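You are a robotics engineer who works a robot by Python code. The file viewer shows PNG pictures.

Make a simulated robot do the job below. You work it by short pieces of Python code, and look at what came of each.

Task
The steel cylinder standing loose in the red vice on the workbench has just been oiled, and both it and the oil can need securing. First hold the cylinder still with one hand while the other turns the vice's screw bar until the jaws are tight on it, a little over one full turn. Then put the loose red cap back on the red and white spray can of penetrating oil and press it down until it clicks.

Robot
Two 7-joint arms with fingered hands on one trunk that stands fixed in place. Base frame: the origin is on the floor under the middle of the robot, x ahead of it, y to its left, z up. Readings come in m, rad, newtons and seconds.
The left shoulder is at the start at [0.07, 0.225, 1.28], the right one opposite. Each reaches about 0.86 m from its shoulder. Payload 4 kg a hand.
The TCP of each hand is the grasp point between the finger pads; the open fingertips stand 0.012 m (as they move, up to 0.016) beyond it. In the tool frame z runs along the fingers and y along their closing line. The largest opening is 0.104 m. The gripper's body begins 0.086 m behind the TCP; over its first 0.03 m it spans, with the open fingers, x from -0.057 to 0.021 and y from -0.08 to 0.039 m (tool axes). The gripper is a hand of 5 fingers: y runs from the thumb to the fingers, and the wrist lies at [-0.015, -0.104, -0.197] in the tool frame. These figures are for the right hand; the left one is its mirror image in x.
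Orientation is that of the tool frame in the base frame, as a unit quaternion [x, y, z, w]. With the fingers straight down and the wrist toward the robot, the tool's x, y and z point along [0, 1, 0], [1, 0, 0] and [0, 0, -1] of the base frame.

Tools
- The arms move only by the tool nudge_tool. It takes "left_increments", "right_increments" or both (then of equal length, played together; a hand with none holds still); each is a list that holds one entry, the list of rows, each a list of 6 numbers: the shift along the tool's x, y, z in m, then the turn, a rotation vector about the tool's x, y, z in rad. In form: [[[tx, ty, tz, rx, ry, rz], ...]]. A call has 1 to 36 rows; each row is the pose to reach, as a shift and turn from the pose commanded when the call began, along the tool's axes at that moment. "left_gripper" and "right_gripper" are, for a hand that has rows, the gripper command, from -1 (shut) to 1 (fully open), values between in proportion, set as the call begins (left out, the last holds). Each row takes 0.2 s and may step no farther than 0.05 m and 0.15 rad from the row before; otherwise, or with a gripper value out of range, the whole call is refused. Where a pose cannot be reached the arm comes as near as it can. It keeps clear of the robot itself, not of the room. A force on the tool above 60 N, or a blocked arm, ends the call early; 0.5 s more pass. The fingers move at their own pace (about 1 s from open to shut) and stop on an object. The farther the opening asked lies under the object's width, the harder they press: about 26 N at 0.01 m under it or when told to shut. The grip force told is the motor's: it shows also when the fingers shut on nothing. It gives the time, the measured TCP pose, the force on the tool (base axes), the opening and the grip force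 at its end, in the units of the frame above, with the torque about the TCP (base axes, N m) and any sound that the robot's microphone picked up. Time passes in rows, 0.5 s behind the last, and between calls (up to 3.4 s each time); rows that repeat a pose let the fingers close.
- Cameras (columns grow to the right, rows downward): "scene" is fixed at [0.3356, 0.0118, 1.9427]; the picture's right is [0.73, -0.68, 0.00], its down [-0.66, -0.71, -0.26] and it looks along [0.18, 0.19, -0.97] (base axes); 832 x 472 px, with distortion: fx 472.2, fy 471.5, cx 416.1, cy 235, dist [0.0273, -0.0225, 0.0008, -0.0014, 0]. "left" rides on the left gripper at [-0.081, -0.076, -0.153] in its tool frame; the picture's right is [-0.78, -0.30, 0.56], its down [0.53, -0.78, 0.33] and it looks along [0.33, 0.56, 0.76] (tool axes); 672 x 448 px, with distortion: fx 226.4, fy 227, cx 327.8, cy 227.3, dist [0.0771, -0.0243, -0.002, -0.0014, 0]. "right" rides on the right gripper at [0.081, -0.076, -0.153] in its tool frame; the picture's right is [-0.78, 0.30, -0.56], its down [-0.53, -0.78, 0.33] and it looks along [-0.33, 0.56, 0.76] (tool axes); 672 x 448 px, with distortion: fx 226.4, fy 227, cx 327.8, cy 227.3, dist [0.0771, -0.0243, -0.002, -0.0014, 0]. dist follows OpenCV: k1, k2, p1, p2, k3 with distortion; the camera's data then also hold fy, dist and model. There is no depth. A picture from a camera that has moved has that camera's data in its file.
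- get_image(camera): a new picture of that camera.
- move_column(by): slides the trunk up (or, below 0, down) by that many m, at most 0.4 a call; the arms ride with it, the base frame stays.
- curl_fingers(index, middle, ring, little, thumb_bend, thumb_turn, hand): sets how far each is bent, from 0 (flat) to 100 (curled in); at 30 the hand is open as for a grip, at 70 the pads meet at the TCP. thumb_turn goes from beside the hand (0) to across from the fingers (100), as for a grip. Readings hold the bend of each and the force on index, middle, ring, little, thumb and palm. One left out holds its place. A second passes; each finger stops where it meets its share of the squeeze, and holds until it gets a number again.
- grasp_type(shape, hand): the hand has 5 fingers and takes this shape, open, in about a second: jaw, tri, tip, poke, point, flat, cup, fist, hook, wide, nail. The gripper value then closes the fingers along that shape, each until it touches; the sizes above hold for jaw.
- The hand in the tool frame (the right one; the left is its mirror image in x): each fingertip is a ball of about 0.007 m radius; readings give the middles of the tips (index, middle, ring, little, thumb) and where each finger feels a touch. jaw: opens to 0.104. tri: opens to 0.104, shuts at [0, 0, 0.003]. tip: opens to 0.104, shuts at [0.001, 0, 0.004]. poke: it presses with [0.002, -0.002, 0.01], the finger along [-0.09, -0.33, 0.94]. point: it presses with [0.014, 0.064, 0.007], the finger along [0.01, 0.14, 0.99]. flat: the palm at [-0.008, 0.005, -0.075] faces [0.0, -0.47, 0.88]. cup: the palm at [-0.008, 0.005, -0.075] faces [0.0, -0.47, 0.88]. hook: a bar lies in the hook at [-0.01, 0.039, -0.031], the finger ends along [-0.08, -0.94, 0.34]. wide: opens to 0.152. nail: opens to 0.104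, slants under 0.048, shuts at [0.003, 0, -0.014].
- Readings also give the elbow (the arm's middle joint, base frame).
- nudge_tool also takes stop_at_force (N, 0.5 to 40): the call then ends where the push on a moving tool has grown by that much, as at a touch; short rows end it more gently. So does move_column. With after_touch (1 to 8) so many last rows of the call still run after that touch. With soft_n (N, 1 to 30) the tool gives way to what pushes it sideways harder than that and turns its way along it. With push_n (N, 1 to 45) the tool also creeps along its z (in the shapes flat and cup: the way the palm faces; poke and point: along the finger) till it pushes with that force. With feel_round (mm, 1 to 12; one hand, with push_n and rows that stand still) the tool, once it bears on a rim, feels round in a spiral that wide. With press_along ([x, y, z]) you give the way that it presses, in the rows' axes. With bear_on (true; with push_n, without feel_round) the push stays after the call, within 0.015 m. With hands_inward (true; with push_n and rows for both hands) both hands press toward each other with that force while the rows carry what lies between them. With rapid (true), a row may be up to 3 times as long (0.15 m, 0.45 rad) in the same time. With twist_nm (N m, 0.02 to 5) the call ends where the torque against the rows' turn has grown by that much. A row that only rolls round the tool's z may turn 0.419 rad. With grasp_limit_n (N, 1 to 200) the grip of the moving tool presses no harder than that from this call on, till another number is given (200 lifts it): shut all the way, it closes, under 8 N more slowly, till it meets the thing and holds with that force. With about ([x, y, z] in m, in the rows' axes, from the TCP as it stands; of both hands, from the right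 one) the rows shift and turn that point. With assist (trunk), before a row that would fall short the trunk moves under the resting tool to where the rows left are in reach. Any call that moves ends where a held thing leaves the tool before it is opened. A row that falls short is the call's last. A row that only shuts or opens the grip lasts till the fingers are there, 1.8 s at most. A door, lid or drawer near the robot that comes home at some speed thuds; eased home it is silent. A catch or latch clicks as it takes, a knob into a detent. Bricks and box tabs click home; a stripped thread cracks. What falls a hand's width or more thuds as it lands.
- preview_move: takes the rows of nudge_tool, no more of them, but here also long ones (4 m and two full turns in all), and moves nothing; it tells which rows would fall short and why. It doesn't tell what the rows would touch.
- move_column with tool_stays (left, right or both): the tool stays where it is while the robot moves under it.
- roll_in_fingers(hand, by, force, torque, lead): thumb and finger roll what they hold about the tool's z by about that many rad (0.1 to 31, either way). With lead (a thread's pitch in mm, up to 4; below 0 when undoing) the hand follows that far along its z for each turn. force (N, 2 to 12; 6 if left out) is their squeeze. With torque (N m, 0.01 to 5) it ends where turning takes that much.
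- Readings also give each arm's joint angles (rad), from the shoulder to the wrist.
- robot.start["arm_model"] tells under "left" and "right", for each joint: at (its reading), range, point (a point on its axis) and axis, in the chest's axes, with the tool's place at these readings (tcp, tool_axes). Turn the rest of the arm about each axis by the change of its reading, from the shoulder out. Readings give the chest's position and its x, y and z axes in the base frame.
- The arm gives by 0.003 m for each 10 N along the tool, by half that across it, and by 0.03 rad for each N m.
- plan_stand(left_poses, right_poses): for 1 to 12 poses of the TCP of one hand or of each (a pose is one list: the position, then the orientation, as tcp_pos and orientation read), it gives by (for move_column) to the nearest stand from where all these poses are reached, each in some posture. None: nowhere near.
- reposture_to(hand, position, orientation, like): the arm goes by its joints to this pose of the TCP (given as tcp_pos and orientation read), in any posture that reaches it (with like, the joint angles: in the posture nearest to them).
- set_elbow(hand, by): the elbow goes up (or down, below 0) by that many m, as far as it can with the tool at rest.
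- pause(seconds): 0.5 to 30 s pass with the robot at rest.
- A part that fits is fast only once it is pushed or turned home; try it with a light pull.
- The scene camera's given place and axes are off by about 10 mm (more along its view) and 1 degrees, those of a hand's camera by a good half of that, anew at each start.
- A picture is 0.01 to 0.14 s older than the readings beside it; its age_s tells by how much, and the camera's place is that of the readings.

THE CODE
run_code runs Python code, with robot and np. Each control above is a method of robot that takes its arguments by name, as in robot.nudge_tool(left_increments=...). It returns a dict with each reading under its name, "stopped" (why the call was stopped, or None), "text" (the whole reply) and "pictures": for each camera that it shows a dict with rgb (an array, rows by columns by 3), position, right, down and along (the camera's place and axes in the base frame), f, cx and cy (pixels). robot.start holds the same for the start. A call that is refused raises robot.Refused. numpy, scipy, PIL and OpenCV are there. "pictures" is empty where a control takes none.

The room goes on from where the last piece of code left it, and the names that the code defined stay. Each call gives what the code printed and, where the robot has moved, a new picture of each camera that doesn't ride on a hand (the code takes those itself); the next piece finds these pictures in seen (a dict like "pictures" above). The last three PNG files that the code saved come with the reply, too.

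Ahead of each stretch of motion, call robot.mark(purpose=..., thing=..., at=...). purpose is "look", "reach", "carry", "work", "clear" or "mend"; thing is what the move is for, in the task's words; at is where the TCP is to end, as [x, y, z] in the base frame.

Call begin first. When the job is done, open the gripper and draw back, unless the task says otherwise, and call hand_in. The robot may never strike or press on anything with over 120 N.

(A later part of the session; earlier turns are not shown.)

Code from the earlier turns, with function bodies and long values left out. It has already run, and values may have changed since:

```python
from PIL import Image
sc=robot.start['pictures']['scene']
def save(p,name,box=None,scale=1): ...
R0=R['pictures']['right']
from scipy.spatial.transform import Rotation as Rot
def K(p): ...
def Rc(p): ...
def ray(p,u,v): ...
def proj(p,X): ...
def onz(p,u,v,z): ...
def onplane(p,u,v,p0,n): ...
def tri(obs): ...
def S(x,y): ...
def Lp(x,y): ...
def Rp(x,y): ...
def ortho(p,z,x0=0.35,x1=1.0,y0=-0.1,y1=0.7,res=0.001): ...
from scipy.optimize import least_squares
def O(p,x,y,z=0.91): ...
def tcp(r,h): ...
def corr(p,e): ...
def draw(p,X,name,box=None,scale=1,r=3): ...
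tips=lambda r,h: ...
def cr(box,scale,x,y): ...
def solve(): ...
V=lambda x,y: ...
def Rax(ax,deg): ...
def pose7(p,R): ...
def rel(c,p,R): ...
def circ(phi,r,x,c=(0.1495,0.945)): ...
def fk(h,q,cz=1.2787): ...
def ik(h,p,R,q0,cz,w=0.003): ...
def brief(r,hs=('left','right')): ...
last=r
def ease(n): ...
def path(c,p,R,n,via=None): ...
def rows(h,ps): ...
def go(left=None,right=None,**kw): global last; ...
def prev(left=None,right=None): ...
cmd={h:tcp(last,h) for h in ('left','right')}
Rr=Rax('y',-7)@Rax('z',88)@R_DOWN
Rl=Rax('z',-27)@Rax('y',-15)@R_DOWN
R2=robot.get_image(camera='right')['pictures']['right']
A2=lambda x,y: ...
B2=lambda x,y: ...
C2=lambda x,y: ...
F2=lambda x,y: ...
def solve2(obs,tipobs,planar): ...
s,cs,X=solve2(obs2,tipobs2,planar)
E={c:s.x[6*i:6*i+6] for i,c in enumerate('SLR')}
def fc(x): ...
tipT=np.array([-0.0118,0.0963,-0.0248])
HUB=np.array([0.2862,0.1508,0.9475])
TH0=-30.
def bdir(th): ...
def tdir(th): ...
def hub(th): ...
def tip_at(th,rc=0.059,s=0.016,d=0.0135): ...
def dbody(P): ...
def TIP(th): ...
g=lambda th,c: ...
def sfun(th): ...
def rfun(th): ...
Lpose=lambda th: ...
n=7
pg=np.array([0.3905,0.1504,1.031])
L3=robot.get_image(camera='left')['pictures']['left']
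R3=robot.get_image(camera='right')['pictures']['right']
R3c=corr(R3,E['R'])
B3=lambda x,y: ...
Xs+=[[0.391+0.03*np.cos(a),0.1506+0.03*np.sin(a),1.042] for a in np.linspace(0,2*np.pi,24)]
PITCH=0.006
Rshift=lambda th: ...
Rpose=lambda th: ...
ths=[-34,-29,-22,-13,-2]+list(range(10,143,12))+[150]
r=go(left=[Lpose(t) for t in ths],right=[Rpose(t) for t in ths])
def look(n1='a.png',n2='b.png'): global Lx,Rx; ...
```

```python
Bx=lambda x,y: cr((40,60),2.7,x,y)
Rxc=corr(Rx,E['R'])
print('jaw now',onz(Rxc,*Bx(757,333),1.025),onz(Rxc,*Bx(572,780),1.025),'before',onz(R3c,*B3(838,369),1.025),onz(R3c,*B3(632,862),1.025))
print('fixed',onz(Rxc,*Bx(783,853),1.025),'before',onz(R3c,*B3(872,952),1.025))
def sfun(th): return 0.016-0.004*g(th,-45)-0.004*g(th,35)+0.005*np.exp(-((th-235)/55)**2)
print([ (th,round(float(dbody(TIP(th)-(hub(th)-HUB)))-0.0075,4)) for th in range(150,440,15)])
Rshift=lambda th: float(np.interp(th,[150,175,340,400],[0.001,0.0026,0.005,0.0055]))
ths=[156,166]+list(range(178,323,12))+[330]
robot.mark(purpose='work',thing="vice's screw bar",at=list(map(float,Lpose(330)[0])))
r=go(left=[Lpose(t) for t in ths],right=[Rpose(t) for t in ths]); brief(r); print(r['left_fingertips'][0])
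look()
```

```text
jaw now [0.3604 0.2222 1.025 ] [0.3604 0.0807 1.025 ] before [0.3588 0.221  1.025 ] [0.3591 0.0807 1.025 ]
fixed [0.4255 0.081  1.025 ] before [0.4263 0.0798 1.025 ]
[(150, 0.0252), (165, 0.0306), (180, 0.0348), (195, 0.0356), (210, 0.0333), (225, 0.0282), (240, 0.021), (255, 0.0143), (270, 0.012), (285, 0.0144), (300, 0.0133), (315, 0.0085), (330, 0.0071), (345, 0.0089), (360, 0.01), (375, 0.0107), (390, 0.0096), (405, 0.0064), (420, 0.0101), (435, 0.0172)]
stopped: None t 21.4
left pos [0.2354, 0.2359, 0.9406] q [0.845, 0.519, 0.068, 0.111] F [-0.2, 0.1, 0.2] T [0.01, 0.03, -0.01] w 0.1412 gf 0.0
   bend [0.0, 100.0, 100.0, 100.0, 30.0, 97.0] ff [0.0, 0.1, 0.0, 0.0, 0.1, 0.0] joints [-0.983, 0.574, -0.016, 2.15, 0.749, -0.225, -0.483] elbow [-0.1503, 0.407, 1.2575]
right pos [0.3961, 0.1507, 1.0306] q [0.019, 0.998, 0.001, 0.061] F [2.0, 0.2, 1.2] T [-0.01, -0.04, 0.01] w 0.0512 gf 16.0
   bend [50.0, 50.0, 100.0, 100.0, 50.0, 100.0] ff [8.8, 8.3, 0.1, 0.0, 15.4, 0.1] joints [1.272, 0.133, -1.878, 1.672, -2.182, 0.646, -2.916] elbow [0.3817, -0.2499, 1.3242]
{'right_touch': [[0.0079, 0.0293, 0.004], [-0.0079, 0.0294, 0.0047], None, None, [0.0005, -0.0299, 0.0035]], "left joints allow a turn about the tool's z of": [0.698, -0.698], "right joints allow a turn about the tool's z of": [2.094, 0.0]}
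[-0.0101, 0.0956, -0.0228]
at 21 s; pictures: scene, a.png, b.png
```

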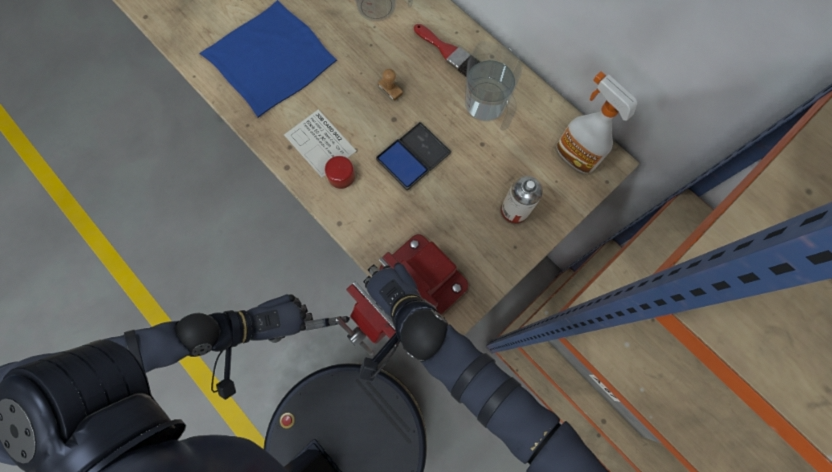

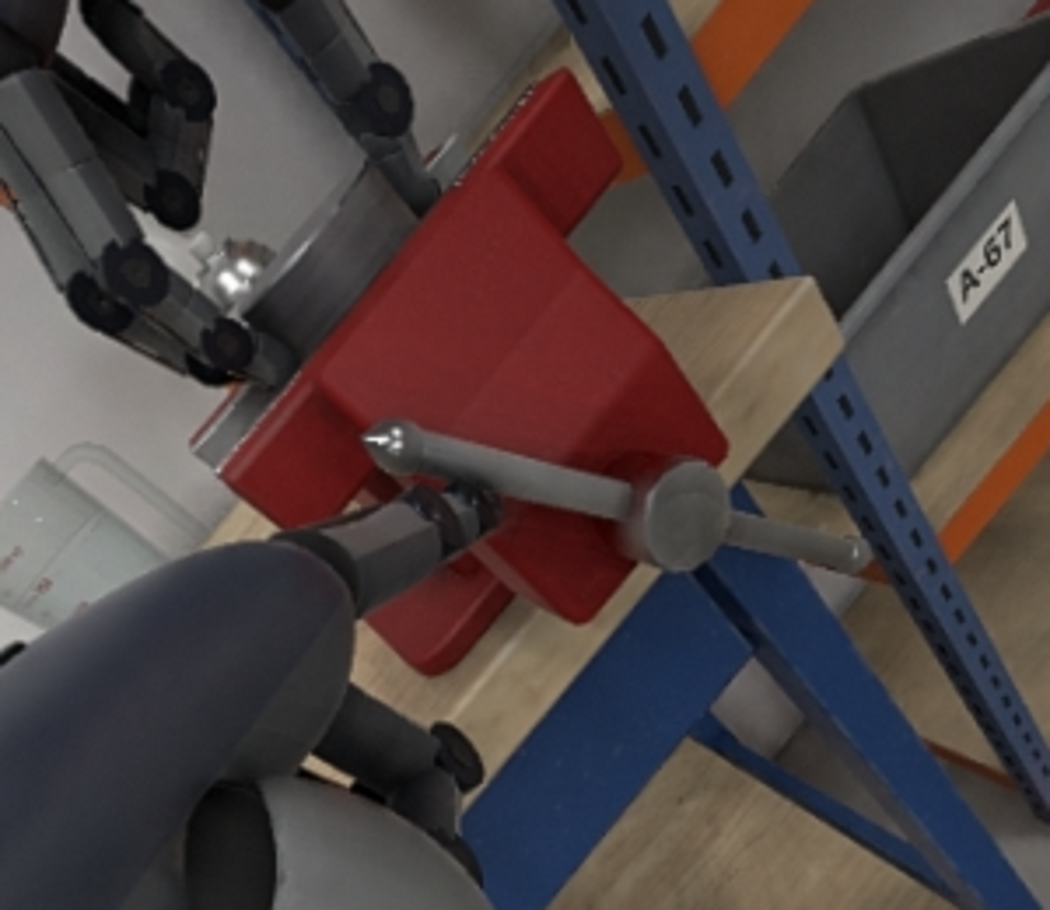

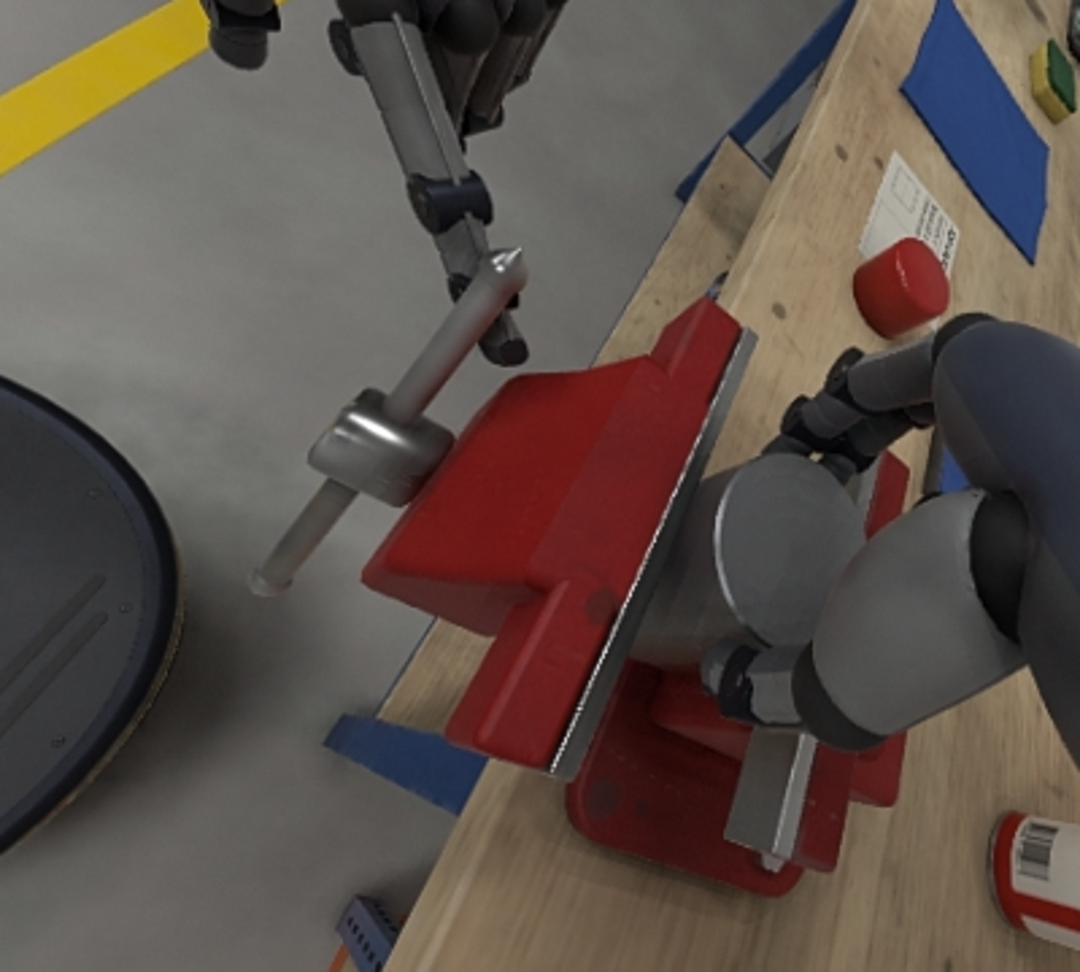

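```python
PITCH=0.0055
ths=list(np.arange(333,436,3.0))
robot.mark(purpose='work',thing="vice's screw bar",at=list(map(float,Lpose(385)[0])))
r=go(left=[Lpose(t) for t in ths],stop_at_force=20); brief(r); print(r['left_fingertips'][0]); print(r['text'][:400])
def thnow(r):
    p=tcp(r,'left')[0]; T=np.arange(300,480,0.5); d=[np.linalg.norm(Lpose(t)[0]-p) for t in T]; return T[int(np.argmin(d))],min(d)
print(thnow(r))
look()
```

```text
stopped: None t 28.9
left pos [0.2412, 0.1375, 0.9232] q [0.843, 0.521, 0.069, 0.116] F [2.2, 0.6, 4.0] T [-0.2, -0.14, 0.12] w 0.1453 gf 3.0
   bend [0.0, 100.0, 100.0, 100.0, 30.0, 97.0] ff [5.1, 0.0, 0.0, 0.1, 0.1, 0.0] joints [-0.873, 0.232, -0.166, 2.124, 0.468, -0.353, -0.534] elbow [-0.1651, 0.3013, 1.2048]
right pos [0.3963, 0.1498, 1.0316] q [0.019, 0.998, 0.001, 0.06] F [3.0, 1.4, 1.5] T [0.07, -0.01, -0.05] w 0.0512 gf 16.4
   bend [50.0, 50.0, 100.0, 100.0, 50.0, 100.0] ff [8.8, 8.7, 0.0, 0.0, 15.4, 0.0] joints [1.272, 0.134, -1.878, 1.672, -2.183, 0.646, -2.915] elbow [0.3817, -0.2499, 1.3242]
{'left_touch': [[-0.011, 0.0786, -0.035], None, None, None, None], 'right_touch': [[0.0072, 0.0292, 0.0051], [-0.0084, 0.0291, 0.004], None, None, [-0.001, -0.0306, 0.0027]], "left joints allow a turn about the tool's z of": [5.061, -0.349]}
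[-0.0083, 0.0986, -0.0263]
time: 28.9
left_tcp_pos: [0.2412, 0.1375, 0.9232]
left_orientation: [0.843, 0.521, 0.069, 0.116]
left_wrist_force: [2.2, 0.6, 4.0]
left_ft_torque: [-0.2, -0.14, 0.12]
left_grip_width: 0.1453
left_finger_force: 3.0
left_shape: fingers
left_bend: [0.0, 100.0, 100.0, 100.0, 30.0, 97.0]
left_finger forces: [5.1, 0.0, 0.0, 0.1, 0.1, 0.0]
left_fingertips: [[-0.0083, 0.0986, -0.0263], [0.0099, -0.0071, -
(np.float64(433.0), np.float64(0.0032280905525966944))
at 29 s; pictures: scene, a.png, b.png
```

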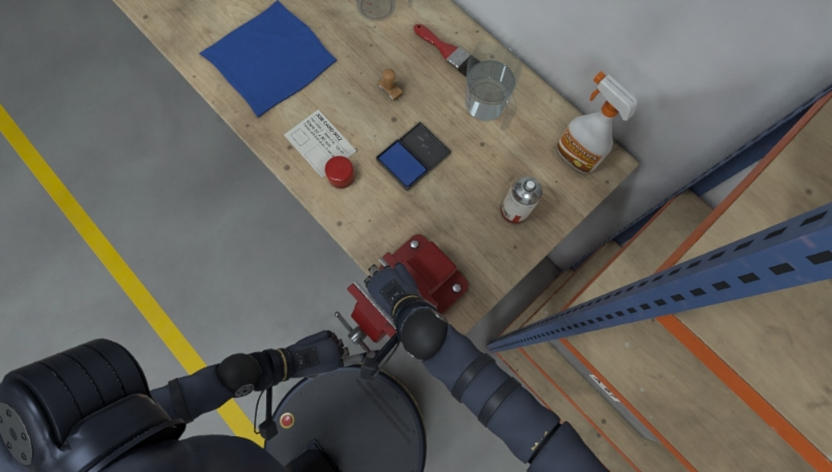

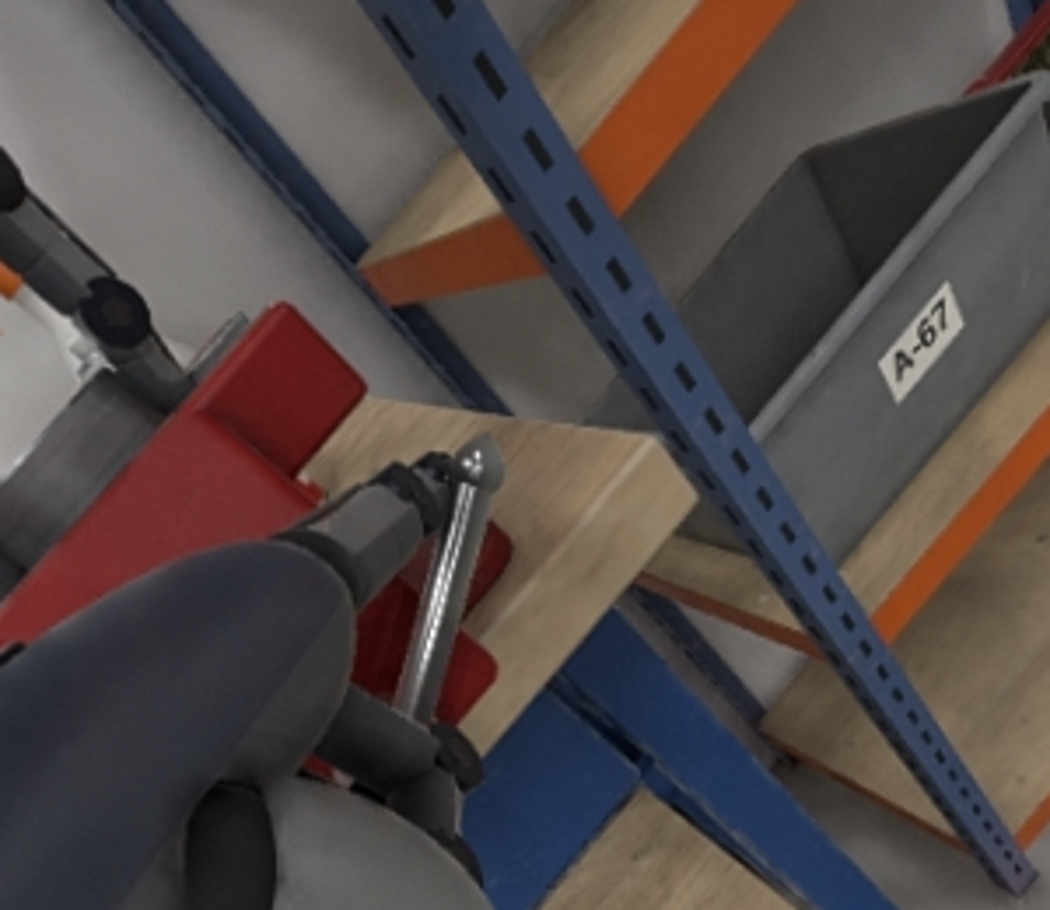

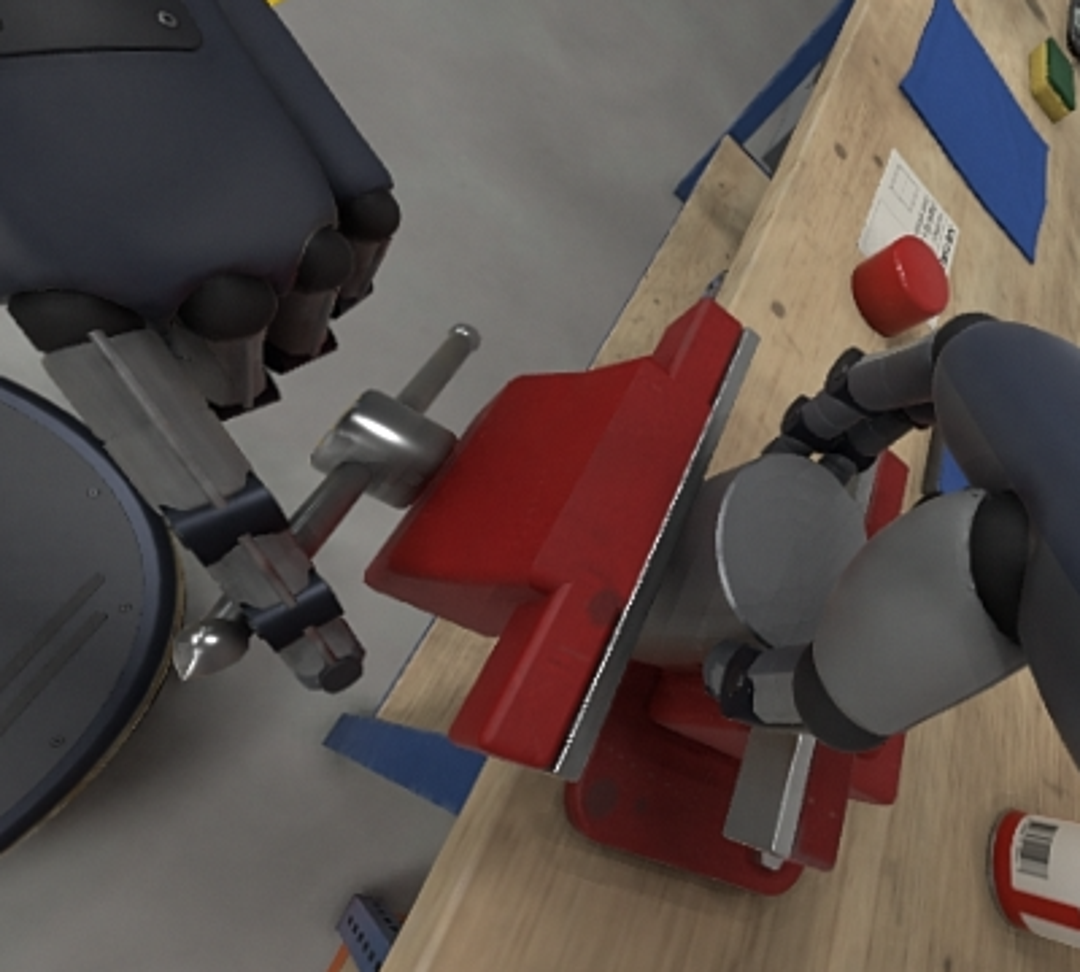

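```python
Ax=lambda x,y: cr((160,20),3.5,x,y)
Rxc=corr(Rx,E['R']);Lxc=corr(Lx,E['L'])
P,e=tri([(Rxc,*Bx(216,646)),(Lxc,*Ax(478,465))]); print(P,e,np.degrees(np.arctan2(-(P[1]-HUB[1]),P[2]-HUB[2])),np.linalg.norm((P-HUB)[1:]))
p,R=tcp(last,'left'); T=p+R@np.array(last['left_touch'][0]); print('touch',T,np.degrees(np.arctan2(-(T[1]-HUB[1]),T[2]-HUB[2])),np.linalg.norm((T-HUB)[1:]))
print('tip',tips(last,'left')[0],'planned',TIP(435))
print('jaw now',onz(Rxc,*Bx(760,335),1.025),onz(Rxc,*Bx(577,781),1.025),'fixed',onz(Rxc,*Bx(774,851),1.025))
```

```text
[0.2935 0.0831 0.9805] [0.0012, 0.0012] 64.00893557696395 0.07526401403119966
touch [0.2957 0.0982 0.978 ] 59.916260257525195 0.060830292532654574
tip [0.3163 0.0909 0.9749] planned [0.3122 0.0894 0.9686]
jaw now [0.3661 0.2228 1.025 ] [0.3661 0.0804 1.025 ] fixed [0.4271 0.0803 1.025 ]
at 29 s; pictures: none, as the robot has not moved
```

```python
PITCH=0.005
ths=list(np.arange(437.5,496,2.5))
robot.mark(purpose='work',thing="vice's screw bar",at=list(map(float,Lpose(460)[0])))
r=go(left=[Lpose(t) for t in ths],stop_at_force=18); brief(r); print(r['left_fingertips'][0])
def thnow(r):
    p=tcp(r,'left')[0]; T=np.arange(300,600,0.5); d=[np.linalg.norm(Lpose(t)[0]-p) for t in T]; return T[int(np.argmin(d))],min(d)
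print(thnow(r))
look()
```

```text
stopped: stopped in row 19 (left hand): the force on the tool changed by as much as was asked; the commanded pose now lies on the row's line, as far along as the tool got t 33.2
left pos [0.2449, 0.1304, 0.8948] q [0.831, 0.529, 0.075, 0.153] F [-0.1, 1.5, 9.5] T [-0.41, -0.45, 0.09] w 0.1616 gf 4.1
   bend [0.0, 100.0, 100.0, 100.0, 30.0, 97.0] ff [8.8, 0.0, 0.1, 0.0, 0.1, 0.0] joints [-0.815, 0.3, -0.243, 1.977, 0.539, -0.159, -0.518] elbow [-0.1459, 0.3161, 1.1965]
right pos [0.3967, 0.15, 1.0316] q [0.023, 0.998, -0.001, 0.062] F [2.3, 0.6, 0.1] T [0.03, -0.03, -0.26] w 0.0516 gf 16.5
   bend [50.0, 50.0, 100.0, 100.0, 50.0, 100.0] ff [8.9, 9.9, 0.0, 0.1, 16.0, 0.1] joints [1.271, 0.131, -1.876, 1.67, -2.19, 0.654, -2.904] elbow [0.3809, -0.2498, 1.3287]
{'left_touch': [[-0.0157, 0.0844, -0.0528], None, None, None, None], 'right_touch': [[0.0069, 0.0296, 0.0036], [-0.0081, 0.0284, 0.004], None, None, [-0.0009, -0.0298, 0.0031]], "left joints allow a turn about the tool's z of": [5.061, -0.349], 'stopped in row 19 (left hand)': "the force on the tool changed by as much as was asked; the commanded pose now lies on the row's line, as far along as the tool got"}
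[-0.014, 0.1088, -0.0471]
(np.float64(459.5), np.float64(0.0068687903107029925))
at 33 s; pictures: scene, a.png, b.png
```

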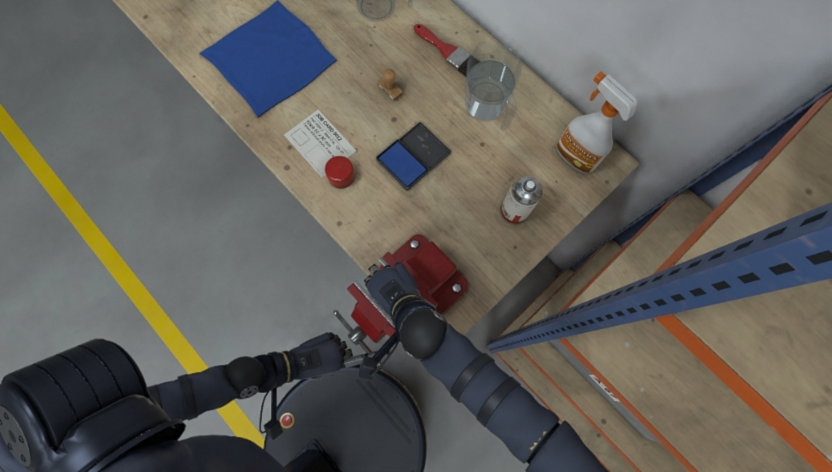

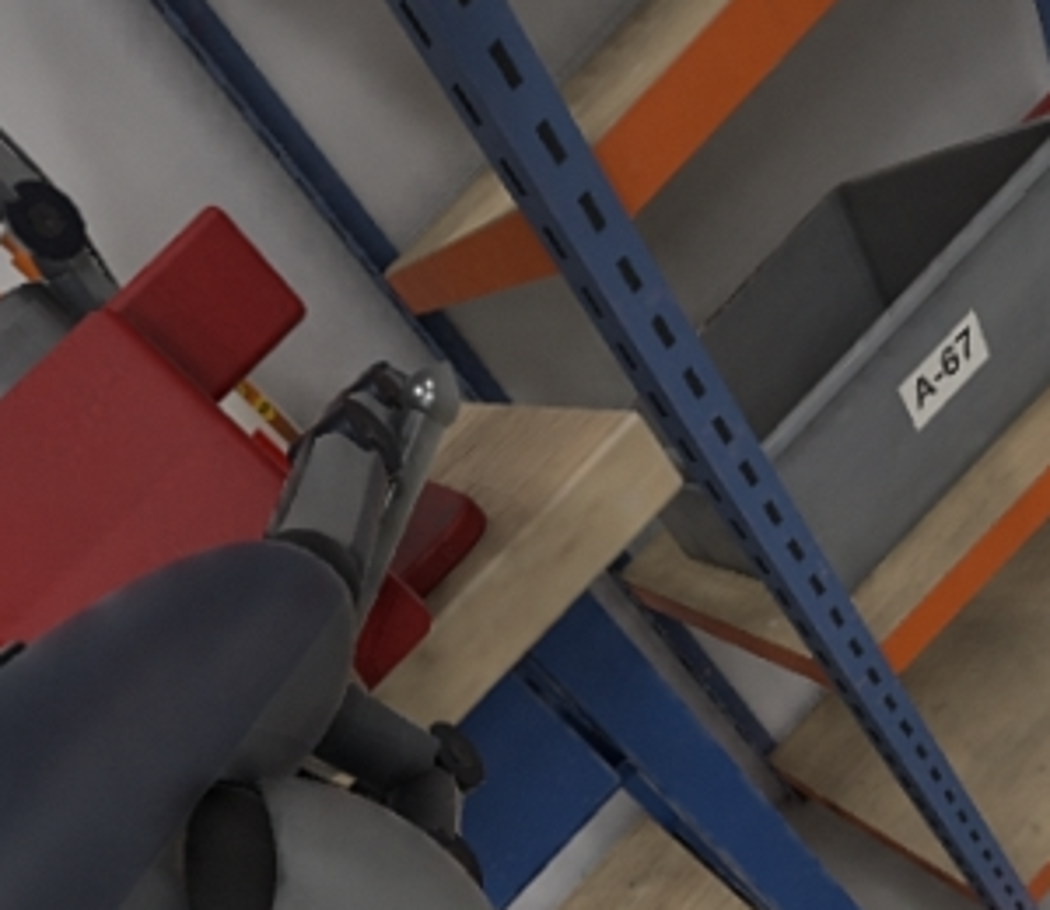

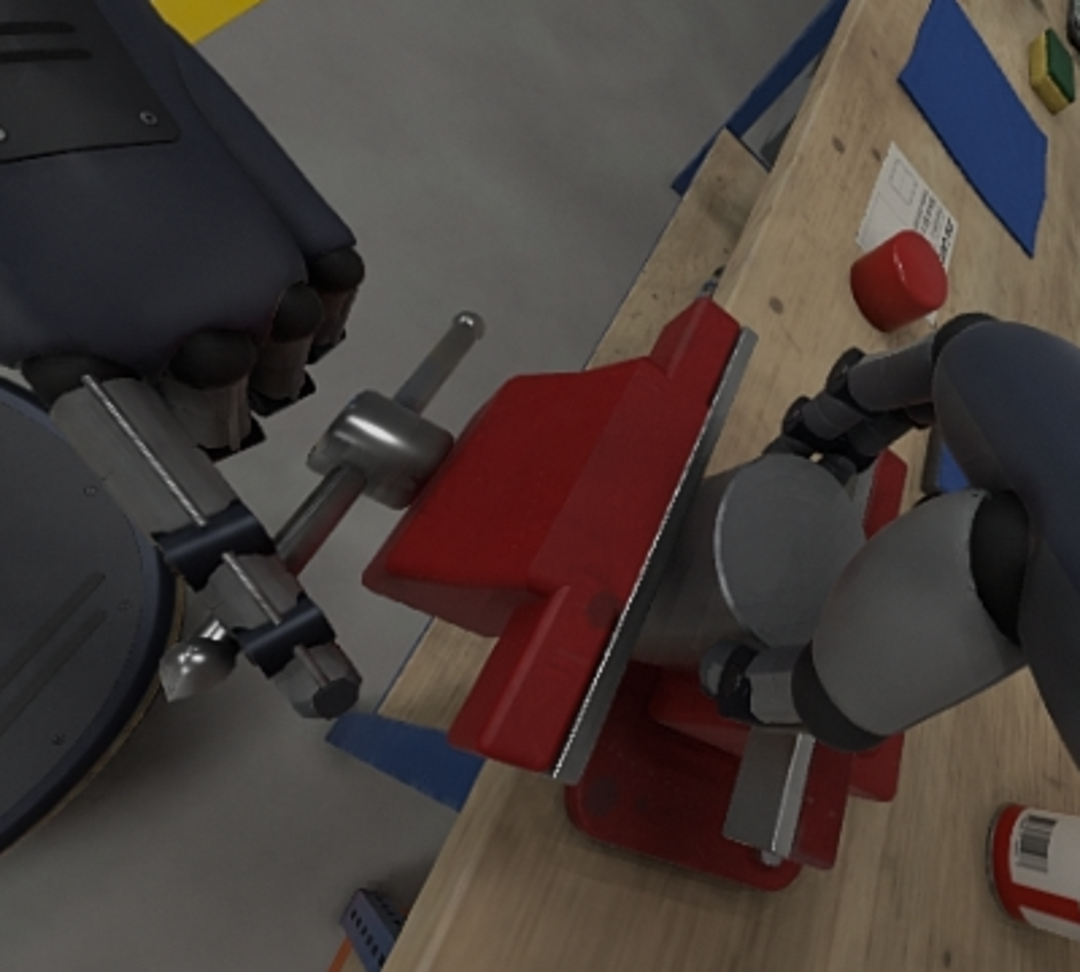

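```python
Rxc=corr(Rx,E['R']);Lxc=corr(Lx,E['L'])
P,e=tri([(Rxc,*Bx(200,664)),(Lxc,*Ax(427,392))]); print(P,e,np.degrees(np.arctan2(-(P[1]-HUB[1]),P[2]-HUB[2])),np.linalg.norm((P-HUB)[1:]))
p,R=tcp(last,'left'); T=p+R@np.array(last['left_touch'][0]); print('touch',T,np.degrees(np.arctan2(-(T[1]-HUB[1]),T[2]-HUB[2])),np.linalg.norm((T-HUB)[1:]))
print('tips',tips(last,'left'))
print('orientation error (base)',Rot.from_matrix(R@Rl.T).as_rotvec())
a,B,_=fk('left',last['left_joint angles'],last['chest position'][2]); print('fk',a,Rot.from_matrix(B@Rl.T).as_rotvec(), last['chest position'],last['chest axes'])
print([ (t,Lpose(t)[0]) for t in (455,460,470,482.5)])
print(last['text'])
```

```text
[0.2944 0.0802 0.9769] [0.0015, 0.0015] 67.41529864009489 0.07645059954015791
touch [0.2953 0.0923 0.9733] 66.21249973571364 0.0639446420179069
tips [[0.3186 0.0832 0.976 ]
 [0.2269 0.152  0.9451]
 [0.2294 0.1674 0.9506]
 [0.2335 0.1782 0.9531]
 [0.1938 0.1537 0.8725]]
orientation error (base) [-0.0682 -0.0543  0.0293]
fk [0.2442 0.1312 0.8944] [-0.066  -0.0527  0.0303] [-0.0003, -0.0001, 1.4291] [[1.0, 0.0, 0.0002], [0.0, 1.0, -0.0003], [-0.0002, 0.0003, 1.0]]
[(455, array([0.239 , 0.1334, 0.9   ])), (460, array([0.2385, 0.1329, 0.895 ])), (470, array([0.2373, 0.1333, 0.8848])), (482.5, array([0.2355, 0.1362, 0.8723]))]
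time: 33.2
left_tcp_pos: [0.2449, 0.1304, 0.8948]
left_orientation: [0.831, 0.529, 0.075, 0.153]
left_wrist_force: [-0.1, 1.5, 9.5]
left_ft_torque: [-0.41, -0.45, 0.09]
left_grip_width: 0.1616
left_finger_force: 4.1
left_shape: fingers
left_bend: [0.0, 100.0, 100.0, 100.0, 30.0, 97.0]
left_finger forces: [8.8, 0.0, 0.1, 0.0, 0.1, 0.0]
left_fingertips: [[-0.014, 0.1088, -0.0471], [0.0099, -0.0071, -0.0563], [0.0247, -0.0092, -0.0635], [0.0361, -0.0091, -0.0666], [0.0, -0.0604, 0.0023]]
left_touch: [[-0.0157, 0.0844, -0.0528], -, -, -, -]
left_joint angles: [-0.815, 0.3, -0.243, 1.977, 0.539, -0.159, -0.518]
left_elbow: [-0.1459, 0.3161, 1.1965]
right_tcp_pos: [0.3967, 0.15, 1.0316]
right_orientation: [0.023, 0.998, -0.001, 0.062]
right_wrist_force: [2.3, 0.6, 0.1]
right_ft_torque: [0.03, -0.03, -0.26]
right_grip_width: 0.0516
right_finger_force: 16.5
right_shape: tri
right_bend: [50.0, 50.0, 100.0, 100.0, 50.0, 100.0]
right_finger forces: [8.9, 9.9, 0.0, 0.1, 16.0, 0.1]
right_fingertips: [[0.0074, 0.0329, 0.0039], [-0.0085, 0.0327, 0.0043], [-0.0252, -0.0039, -0.0665], [-0.0373, -0.0054, -0.0701], [0.0007, -0.0356, 0.0022]]
right_touch: [[0.0069, 0.0296, 0.0036], [-0.0081, 0.0284, 0.004], -, -, [-0.0009, -0.0298, 0.0031]]
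right_joint angles: [1.271, 0.131, -1.876, 1.67, -2.19, 0.654, -2.904]
right_elbow: [0.3809, -0.2498, 1.3287]
left joints allow a turn about the tool's z of: [5.061, -0.349]
trunk travel left (down, up): [-0.924, 0.016]
chest position: [-0.0003, -0.0001, 1.4291]
chest axes: [[1.0, 0.0, 0.0002], [0.0, 1.0, -0.0003], [-0.0002, 0.0003, 1.0]]
stopped in row 19 (left hand): the force on the tool changed by as much as was asked; the commanded pose now lies on the row's line, as far along as the tool got
at 33 s; pictures: none, as the robot has not moved
```

```python
p,R=tcp(last,'left'); cmd['left']=(p,R)
dn=np.array([0.05,-0.15,-1.0]); dn/=np.linalg.norm(dn)
robot.mark(purpose='work',thing="vice's screw bar",at=list(map(float,p+0.02*dn)))
r=go(left=[(p+dn*0.003*k,R) for k in range(1,14)],stop_at_force=26); brief(r); print(r['left_fingertips'][0])
look()
```

```text
stopped: stopped in row 13 (left hand): the force on the tool changed by as much as was asked; the commanded pose now lies on the row's line, as far along as the tool got t 36.3
left pos [0.2518, 0.1284, 0.8813] q [0.814, 0.535, 0.091, 0.205] F [-3.6, 3.3, 13.2] T [-0.67, -0.79, 0.05] w 0.166 gf 6.3
   bend [0.0, 100.0, 100.0, 100.0, 30.0, 97.0] ff [13.1, 0.0, 0.0, 0.0, 0.0, 0.0] joints [-0.744, 0.4, -0.356, 1.852, 0.606, 0.077, -0.463] elbow [-0.1256, 0.3496, 1.1893]
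right pos [0.3964, 0.15, 1.0317] q [0.03, 0.998, -0.003, 0.063] F [0.7, 1.5, 0.7] T [0.01, -0.01, -0.29] w 0.0516 gf 16.1
   bend [50.0, 50.0, 100.0, 100.0, 50.0, 100.0] ff [8.5, 9.8, 0.0, 0.1, 15.4, 0.0] joints [1.267, 0.134, -1.871, 1.672, -2.206, 0.661, -2.885] elbow [0.3816, -0.249, 1.3228]
{'left_touch': [[-0.0148, 0.0831, -0.0576], None, None, None, None], 'right_touch': [[0.0067, 0.0285, 0.0042], [-0.0084, 0.0298, 0.0035], None, None, [-0.0013, -0.0296, 0.0031]], "left joints allow a turn about the tool's z of": [2.094, -0.524], 'stopped in row 13 (left hand)': "the force on the tool changed by as much as was asked; the commanded pose now lies on the row's line, as far along as the tool got"}
[-0.0149, 0.1116, -0.0542]
at 36 s; pictures: scene, a.png, b.png
```

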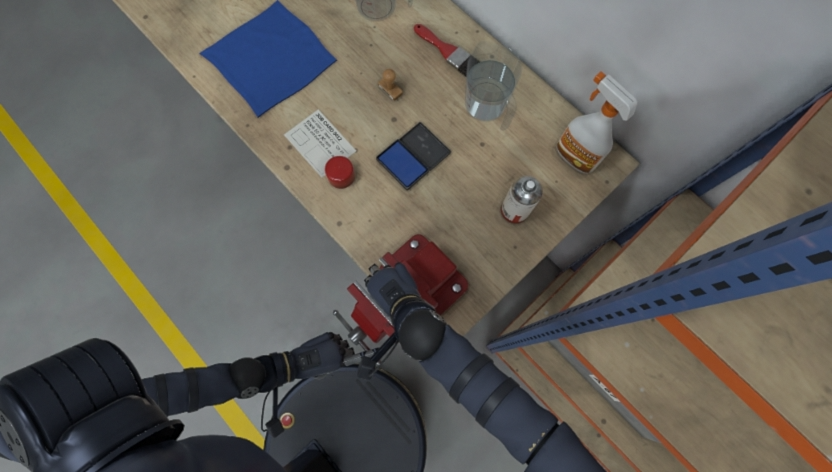

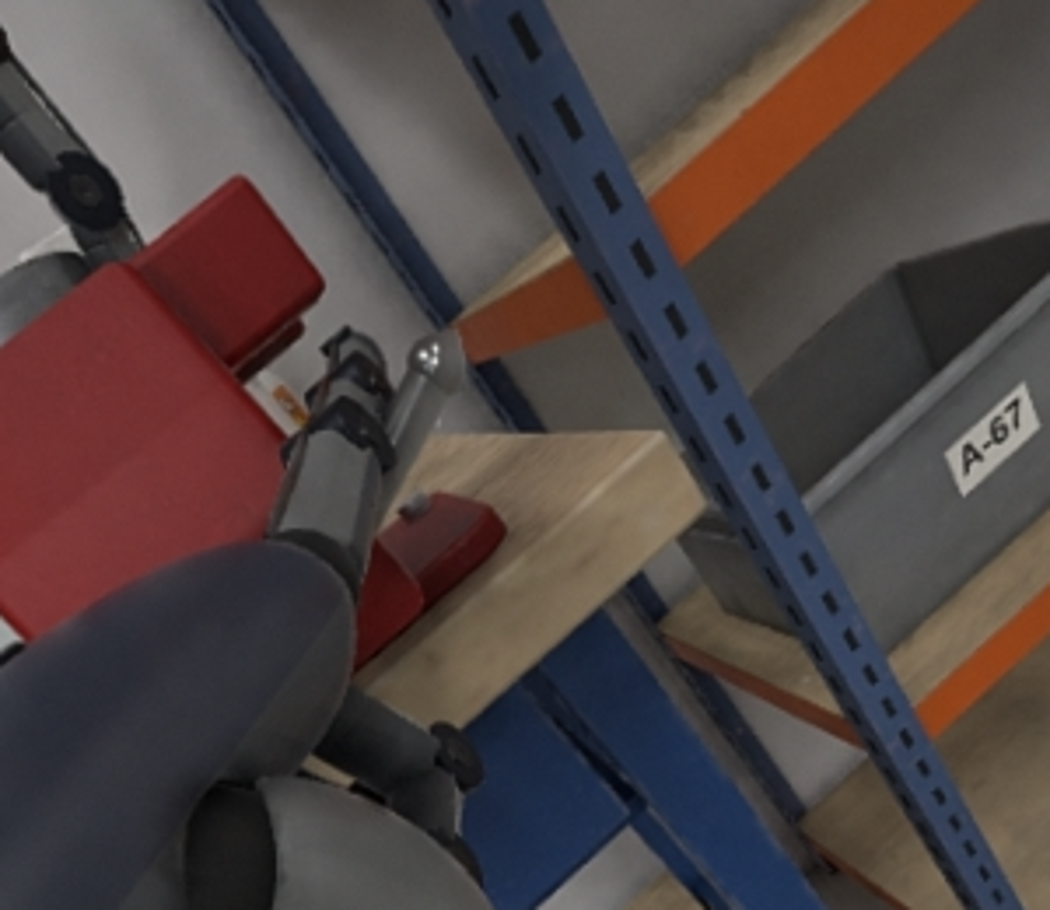

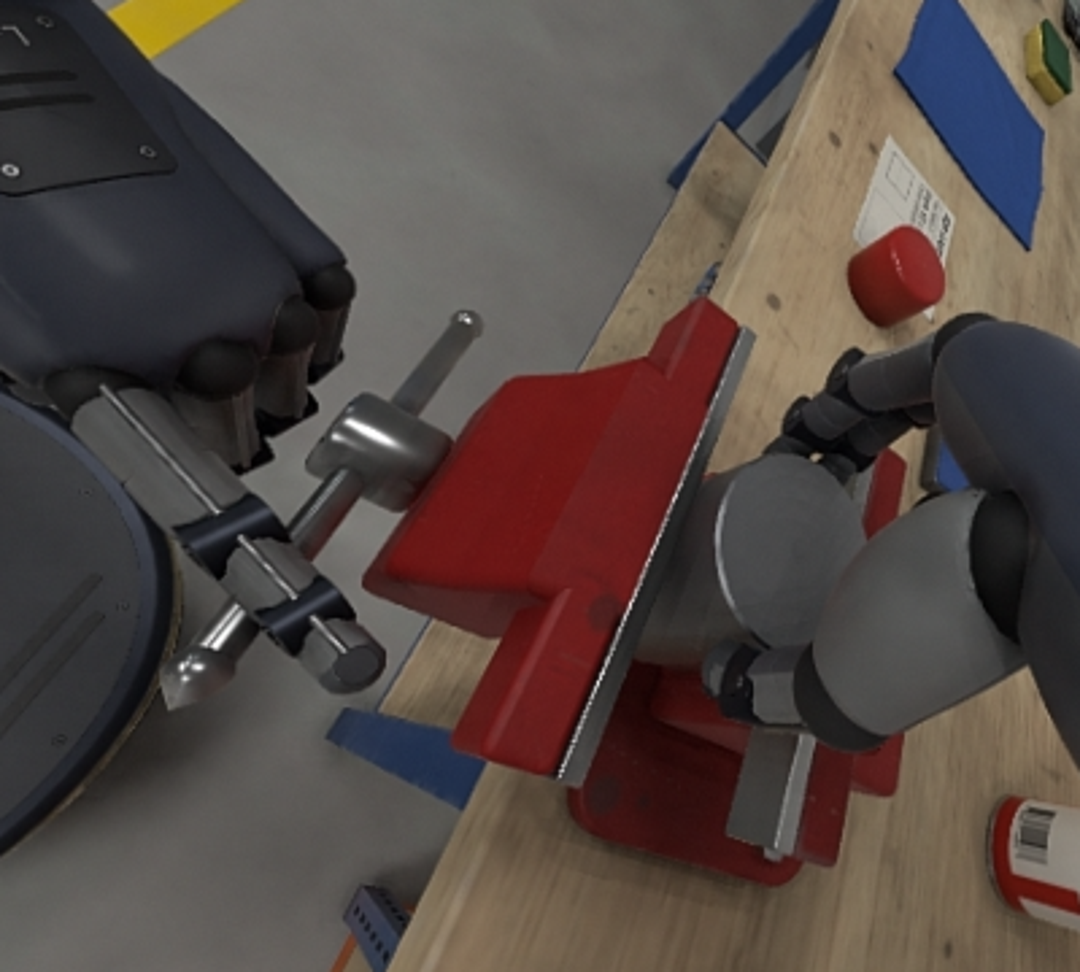

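```python
Rxc=corr(Rx,E['R']);Lxc=corr(Lx,E['L'])
P,e=tri([(Rxc,*Bx(202,672)),(Lxc,*Ax(436,362))]); print(P,e,np.degrees(np.arctan2(-(P[1]-HUB[1]),P[2]-HUB[2])),np.linalg.norm((P-HUB)[1:]))
p,R=tcp(last,'left'); T=p+R@np.array(last['left_touch'][0]); print('touch',T,np.linalg.norm((T-HUB)[1:]),'tip',tips(last,'left')[0])
scn=seen['scene']
a=np.asarray(sc['rgb'])[220:370,320:480]; b=np.asarray(scn['rgb'])[220:370,320:480]
Image.fromarray(np.hstack([a,b]).astype(np.uint8)).resize((1440,675),Image.BICUBIC).save('a.png')
im1=Image.fromarray(np.asarray(scn['rgb']).astype(np.uint8)).crop((490,165,555,230)).resize((650,650),Image.BICUBIC)
im2=Image.fromarray(np.asarray(R0['rgb']).astype(np.uint8)).crop((178,145,259,226)).resize((648,648),Image.BICUBIC)
W=Image.new('RGB',(1300,650));W.paste(im1,(0,0));W.paste(im2,(650,0));W.save('b.png')
save(R2,'c.png',(370,340,490,430),10)
```

```text
[0.2939 0.0805 0.9754] [0.001, 0.001] 68.3622215549685 0.07563751456590967
touch [0.2939 0.1001 0.97  ] 0.05549548507132447 tip [0.3189 0.0894 0.9793]
at 36 s; pictures: a.png, b.png, c.png
```

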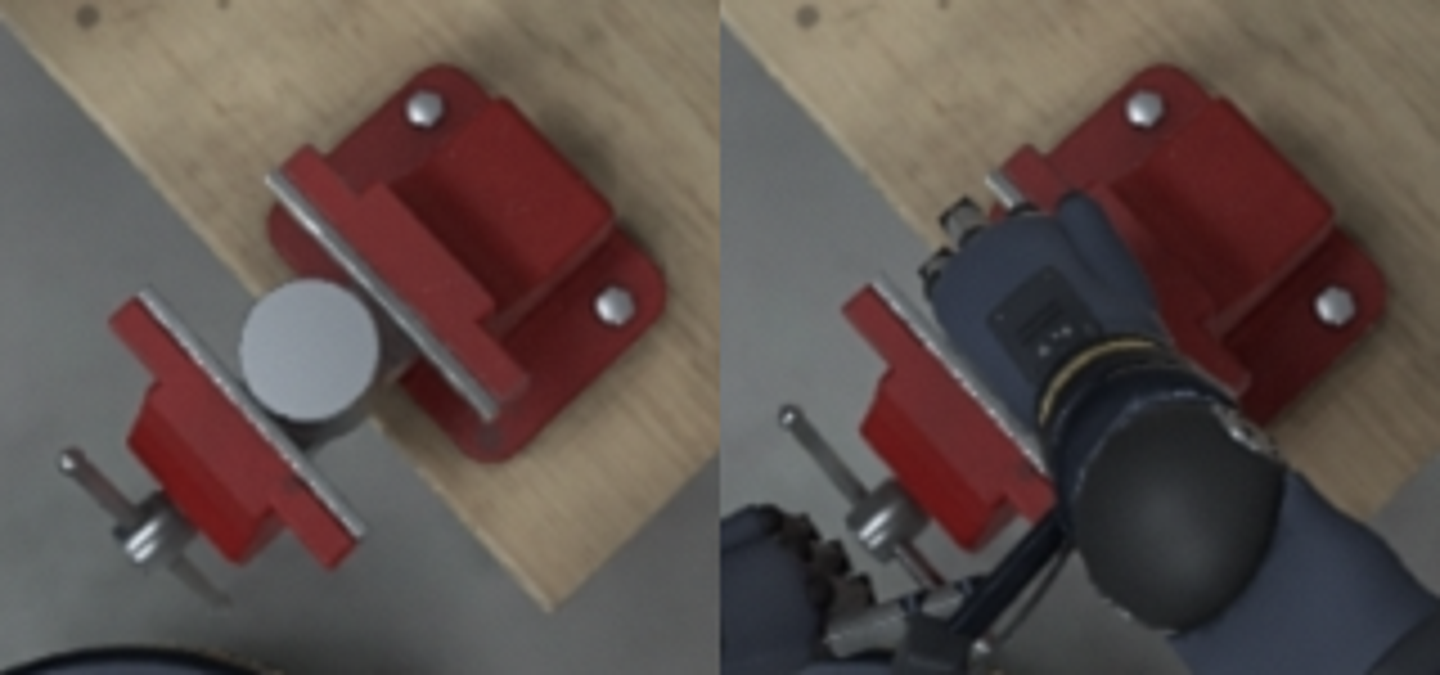

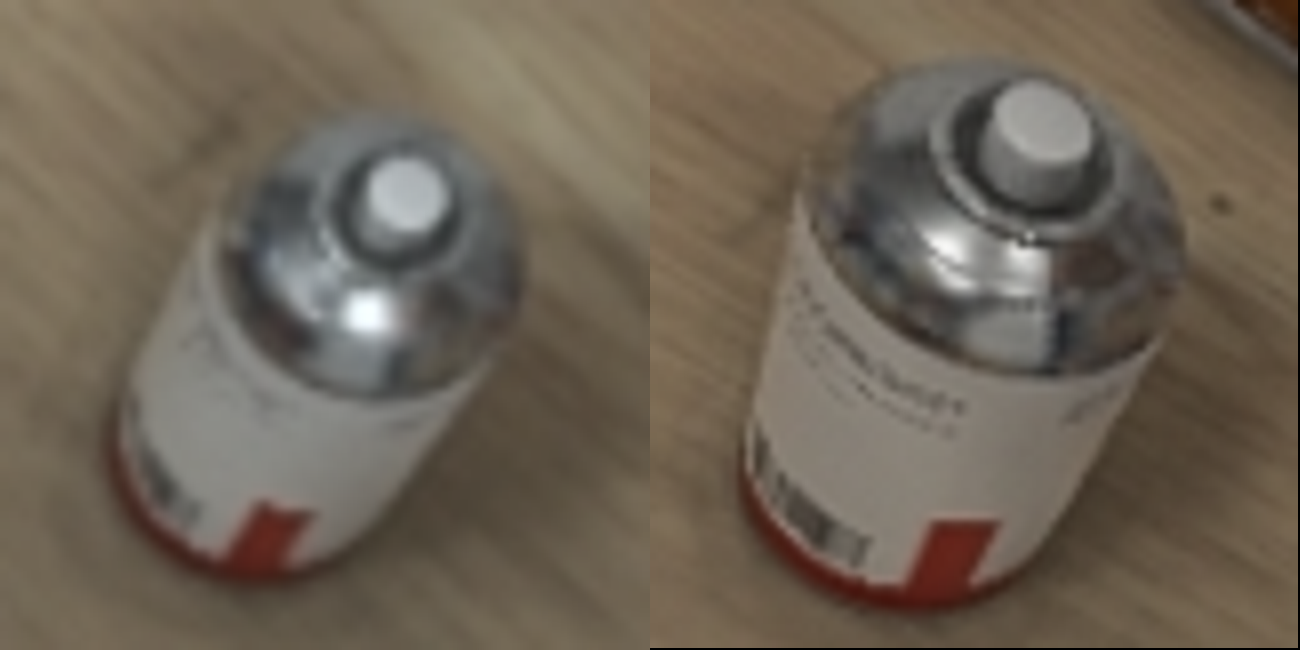

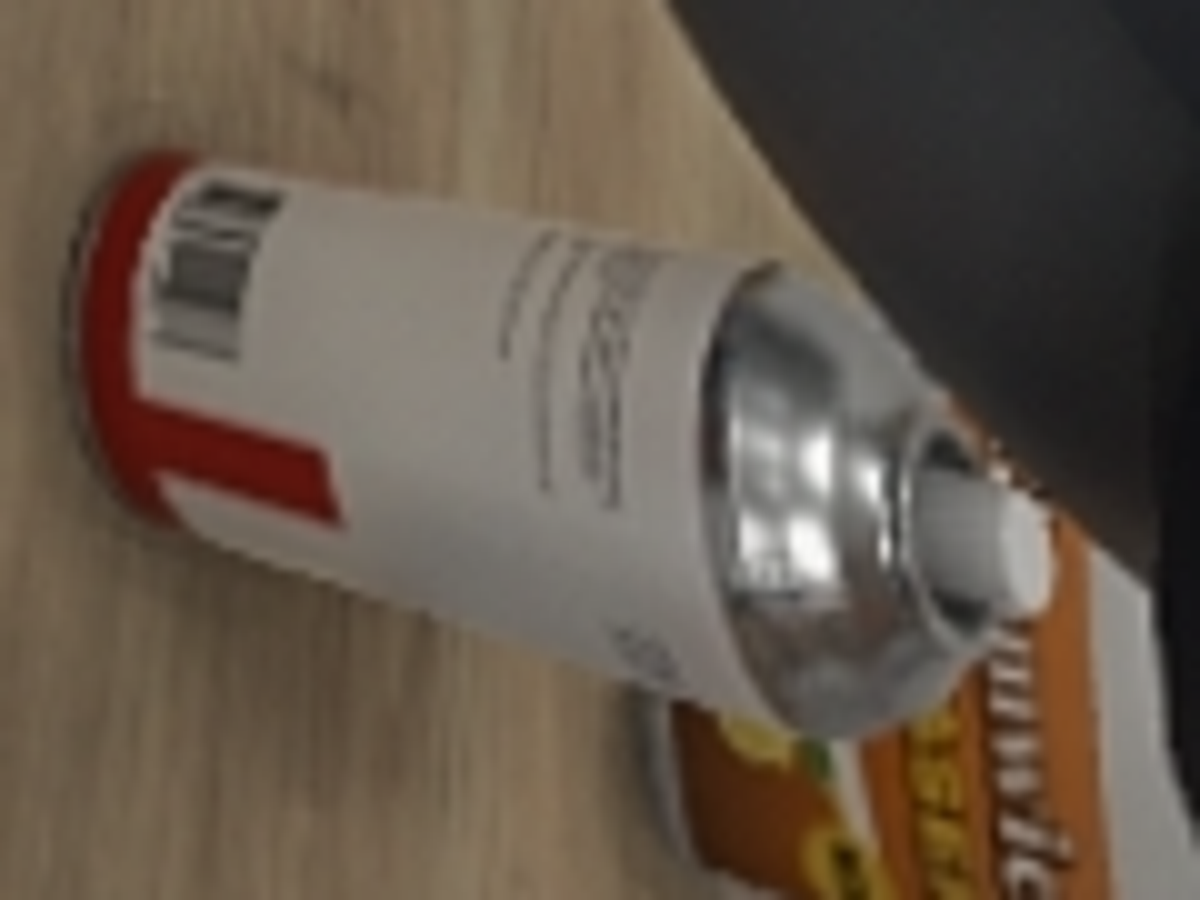

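```python
def axdist(p,uv,c):
    o,d=ray(p,*uv); n=np.array([-d[1],d[0]]); n/=np.linalg.norm(n); return abs((np.array(c)-o[:2])@n)
cR2=lambda x,y: cr((370,340),10,x,y); cR0=lambda x,y: cr((178,145),8,x-650,y); cS=lambda x,y: cr((490,165),10,x,y)
sil=[('R2',cR2(*q)) for q in [(290,178),(480,213),(700,252),(280,568),(450,628),(700,708)]]+[('R',cR0(*q)) for q in [(795,215),(770,335),(745,440),(1160,345),(1110,440),(1055,535)]]+[('S',cS(*q)) for q in [(205,235),(160,330),(122,405),(490,355),(440,440),(385,520)]]+[('L',F2(*q)) for q in [(914,70),(922,140),(1016,30),(1012,130)]]
rim=[('R2',cR2(*q)) for q in [(712,330),(700,420),(712,560),(745,670)]]+[('R',cR0(*q)) for q in [(850,290),(930,350),(1030,379),(1100,372)]]
noz=[('R2',cR2(1027,553)),('R',cR0(1041,120)),('S',cS(409,193))]
def f(x):
    r=[axdist(cs[c],uv,x[:2])-x[2] for c,uv in sil]
    r+=[np.linalg.norm(onz(cs[c],*uv,x[3])[:2]-x[:2])-x[2] for c,uv in rim]
    for c,uv in noz: r+=list((onz(cs[c],*uv,x[4])[:2]-x[:2]))
    return np.array(r)
can=least_squares(f,[0.7455,0.1216,0.032,1.02,1.062]); print('can',can.x,(can.fun*1000).round(1))
def ring(c,r,z,n=24): return [[c[0]+r*np.cos(a),c[1]+r*np.sin(a),z] for a in np.linspace(0,2*np.pi,n,endpoint=False)]
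capX=np.array(ring((0.5103,0.459),0.031,0.899)+ring((0.5103,0.459),0.031,0.942))
ims=[]
for p in (cs['S'],cs['L'],cs['R2'],corr(R3,E['R'])):
    u,v=proj(p,[0.5103,0.459,0.925])[0]; b=(int(u)-28,int(v)-28,int(u)+28,int(v)+28)
    draw(p,capX,'t.png',b,10,2); ims.append(np.array(Image.open('t.png')))
Image.fromarray(np.vstack([np.hstack(ims[:2]),np.hstack(ims[2:])])).save('a.png')
import os; os.remove('t.png')
```

```text
can [0.7471 0.1216 0.0323 1.0256 1.0592] [-0.7 -0.4  0.1 -0.2  0.2 -0.3  0.4  0.3  0.7 -0.2  0.5  0.5 -0.2 -0.8 -0.7 -1.2  0.6  1.  -0.1  0.1  0.5  0.5  0.7  0.1 -0.3 -0.1 -0.1 -0.5 -0.3 -0.3 -0.1
  0.6 -0.1  1.3 -0.2  0. ]
at 36 s; pictures: a.png
```

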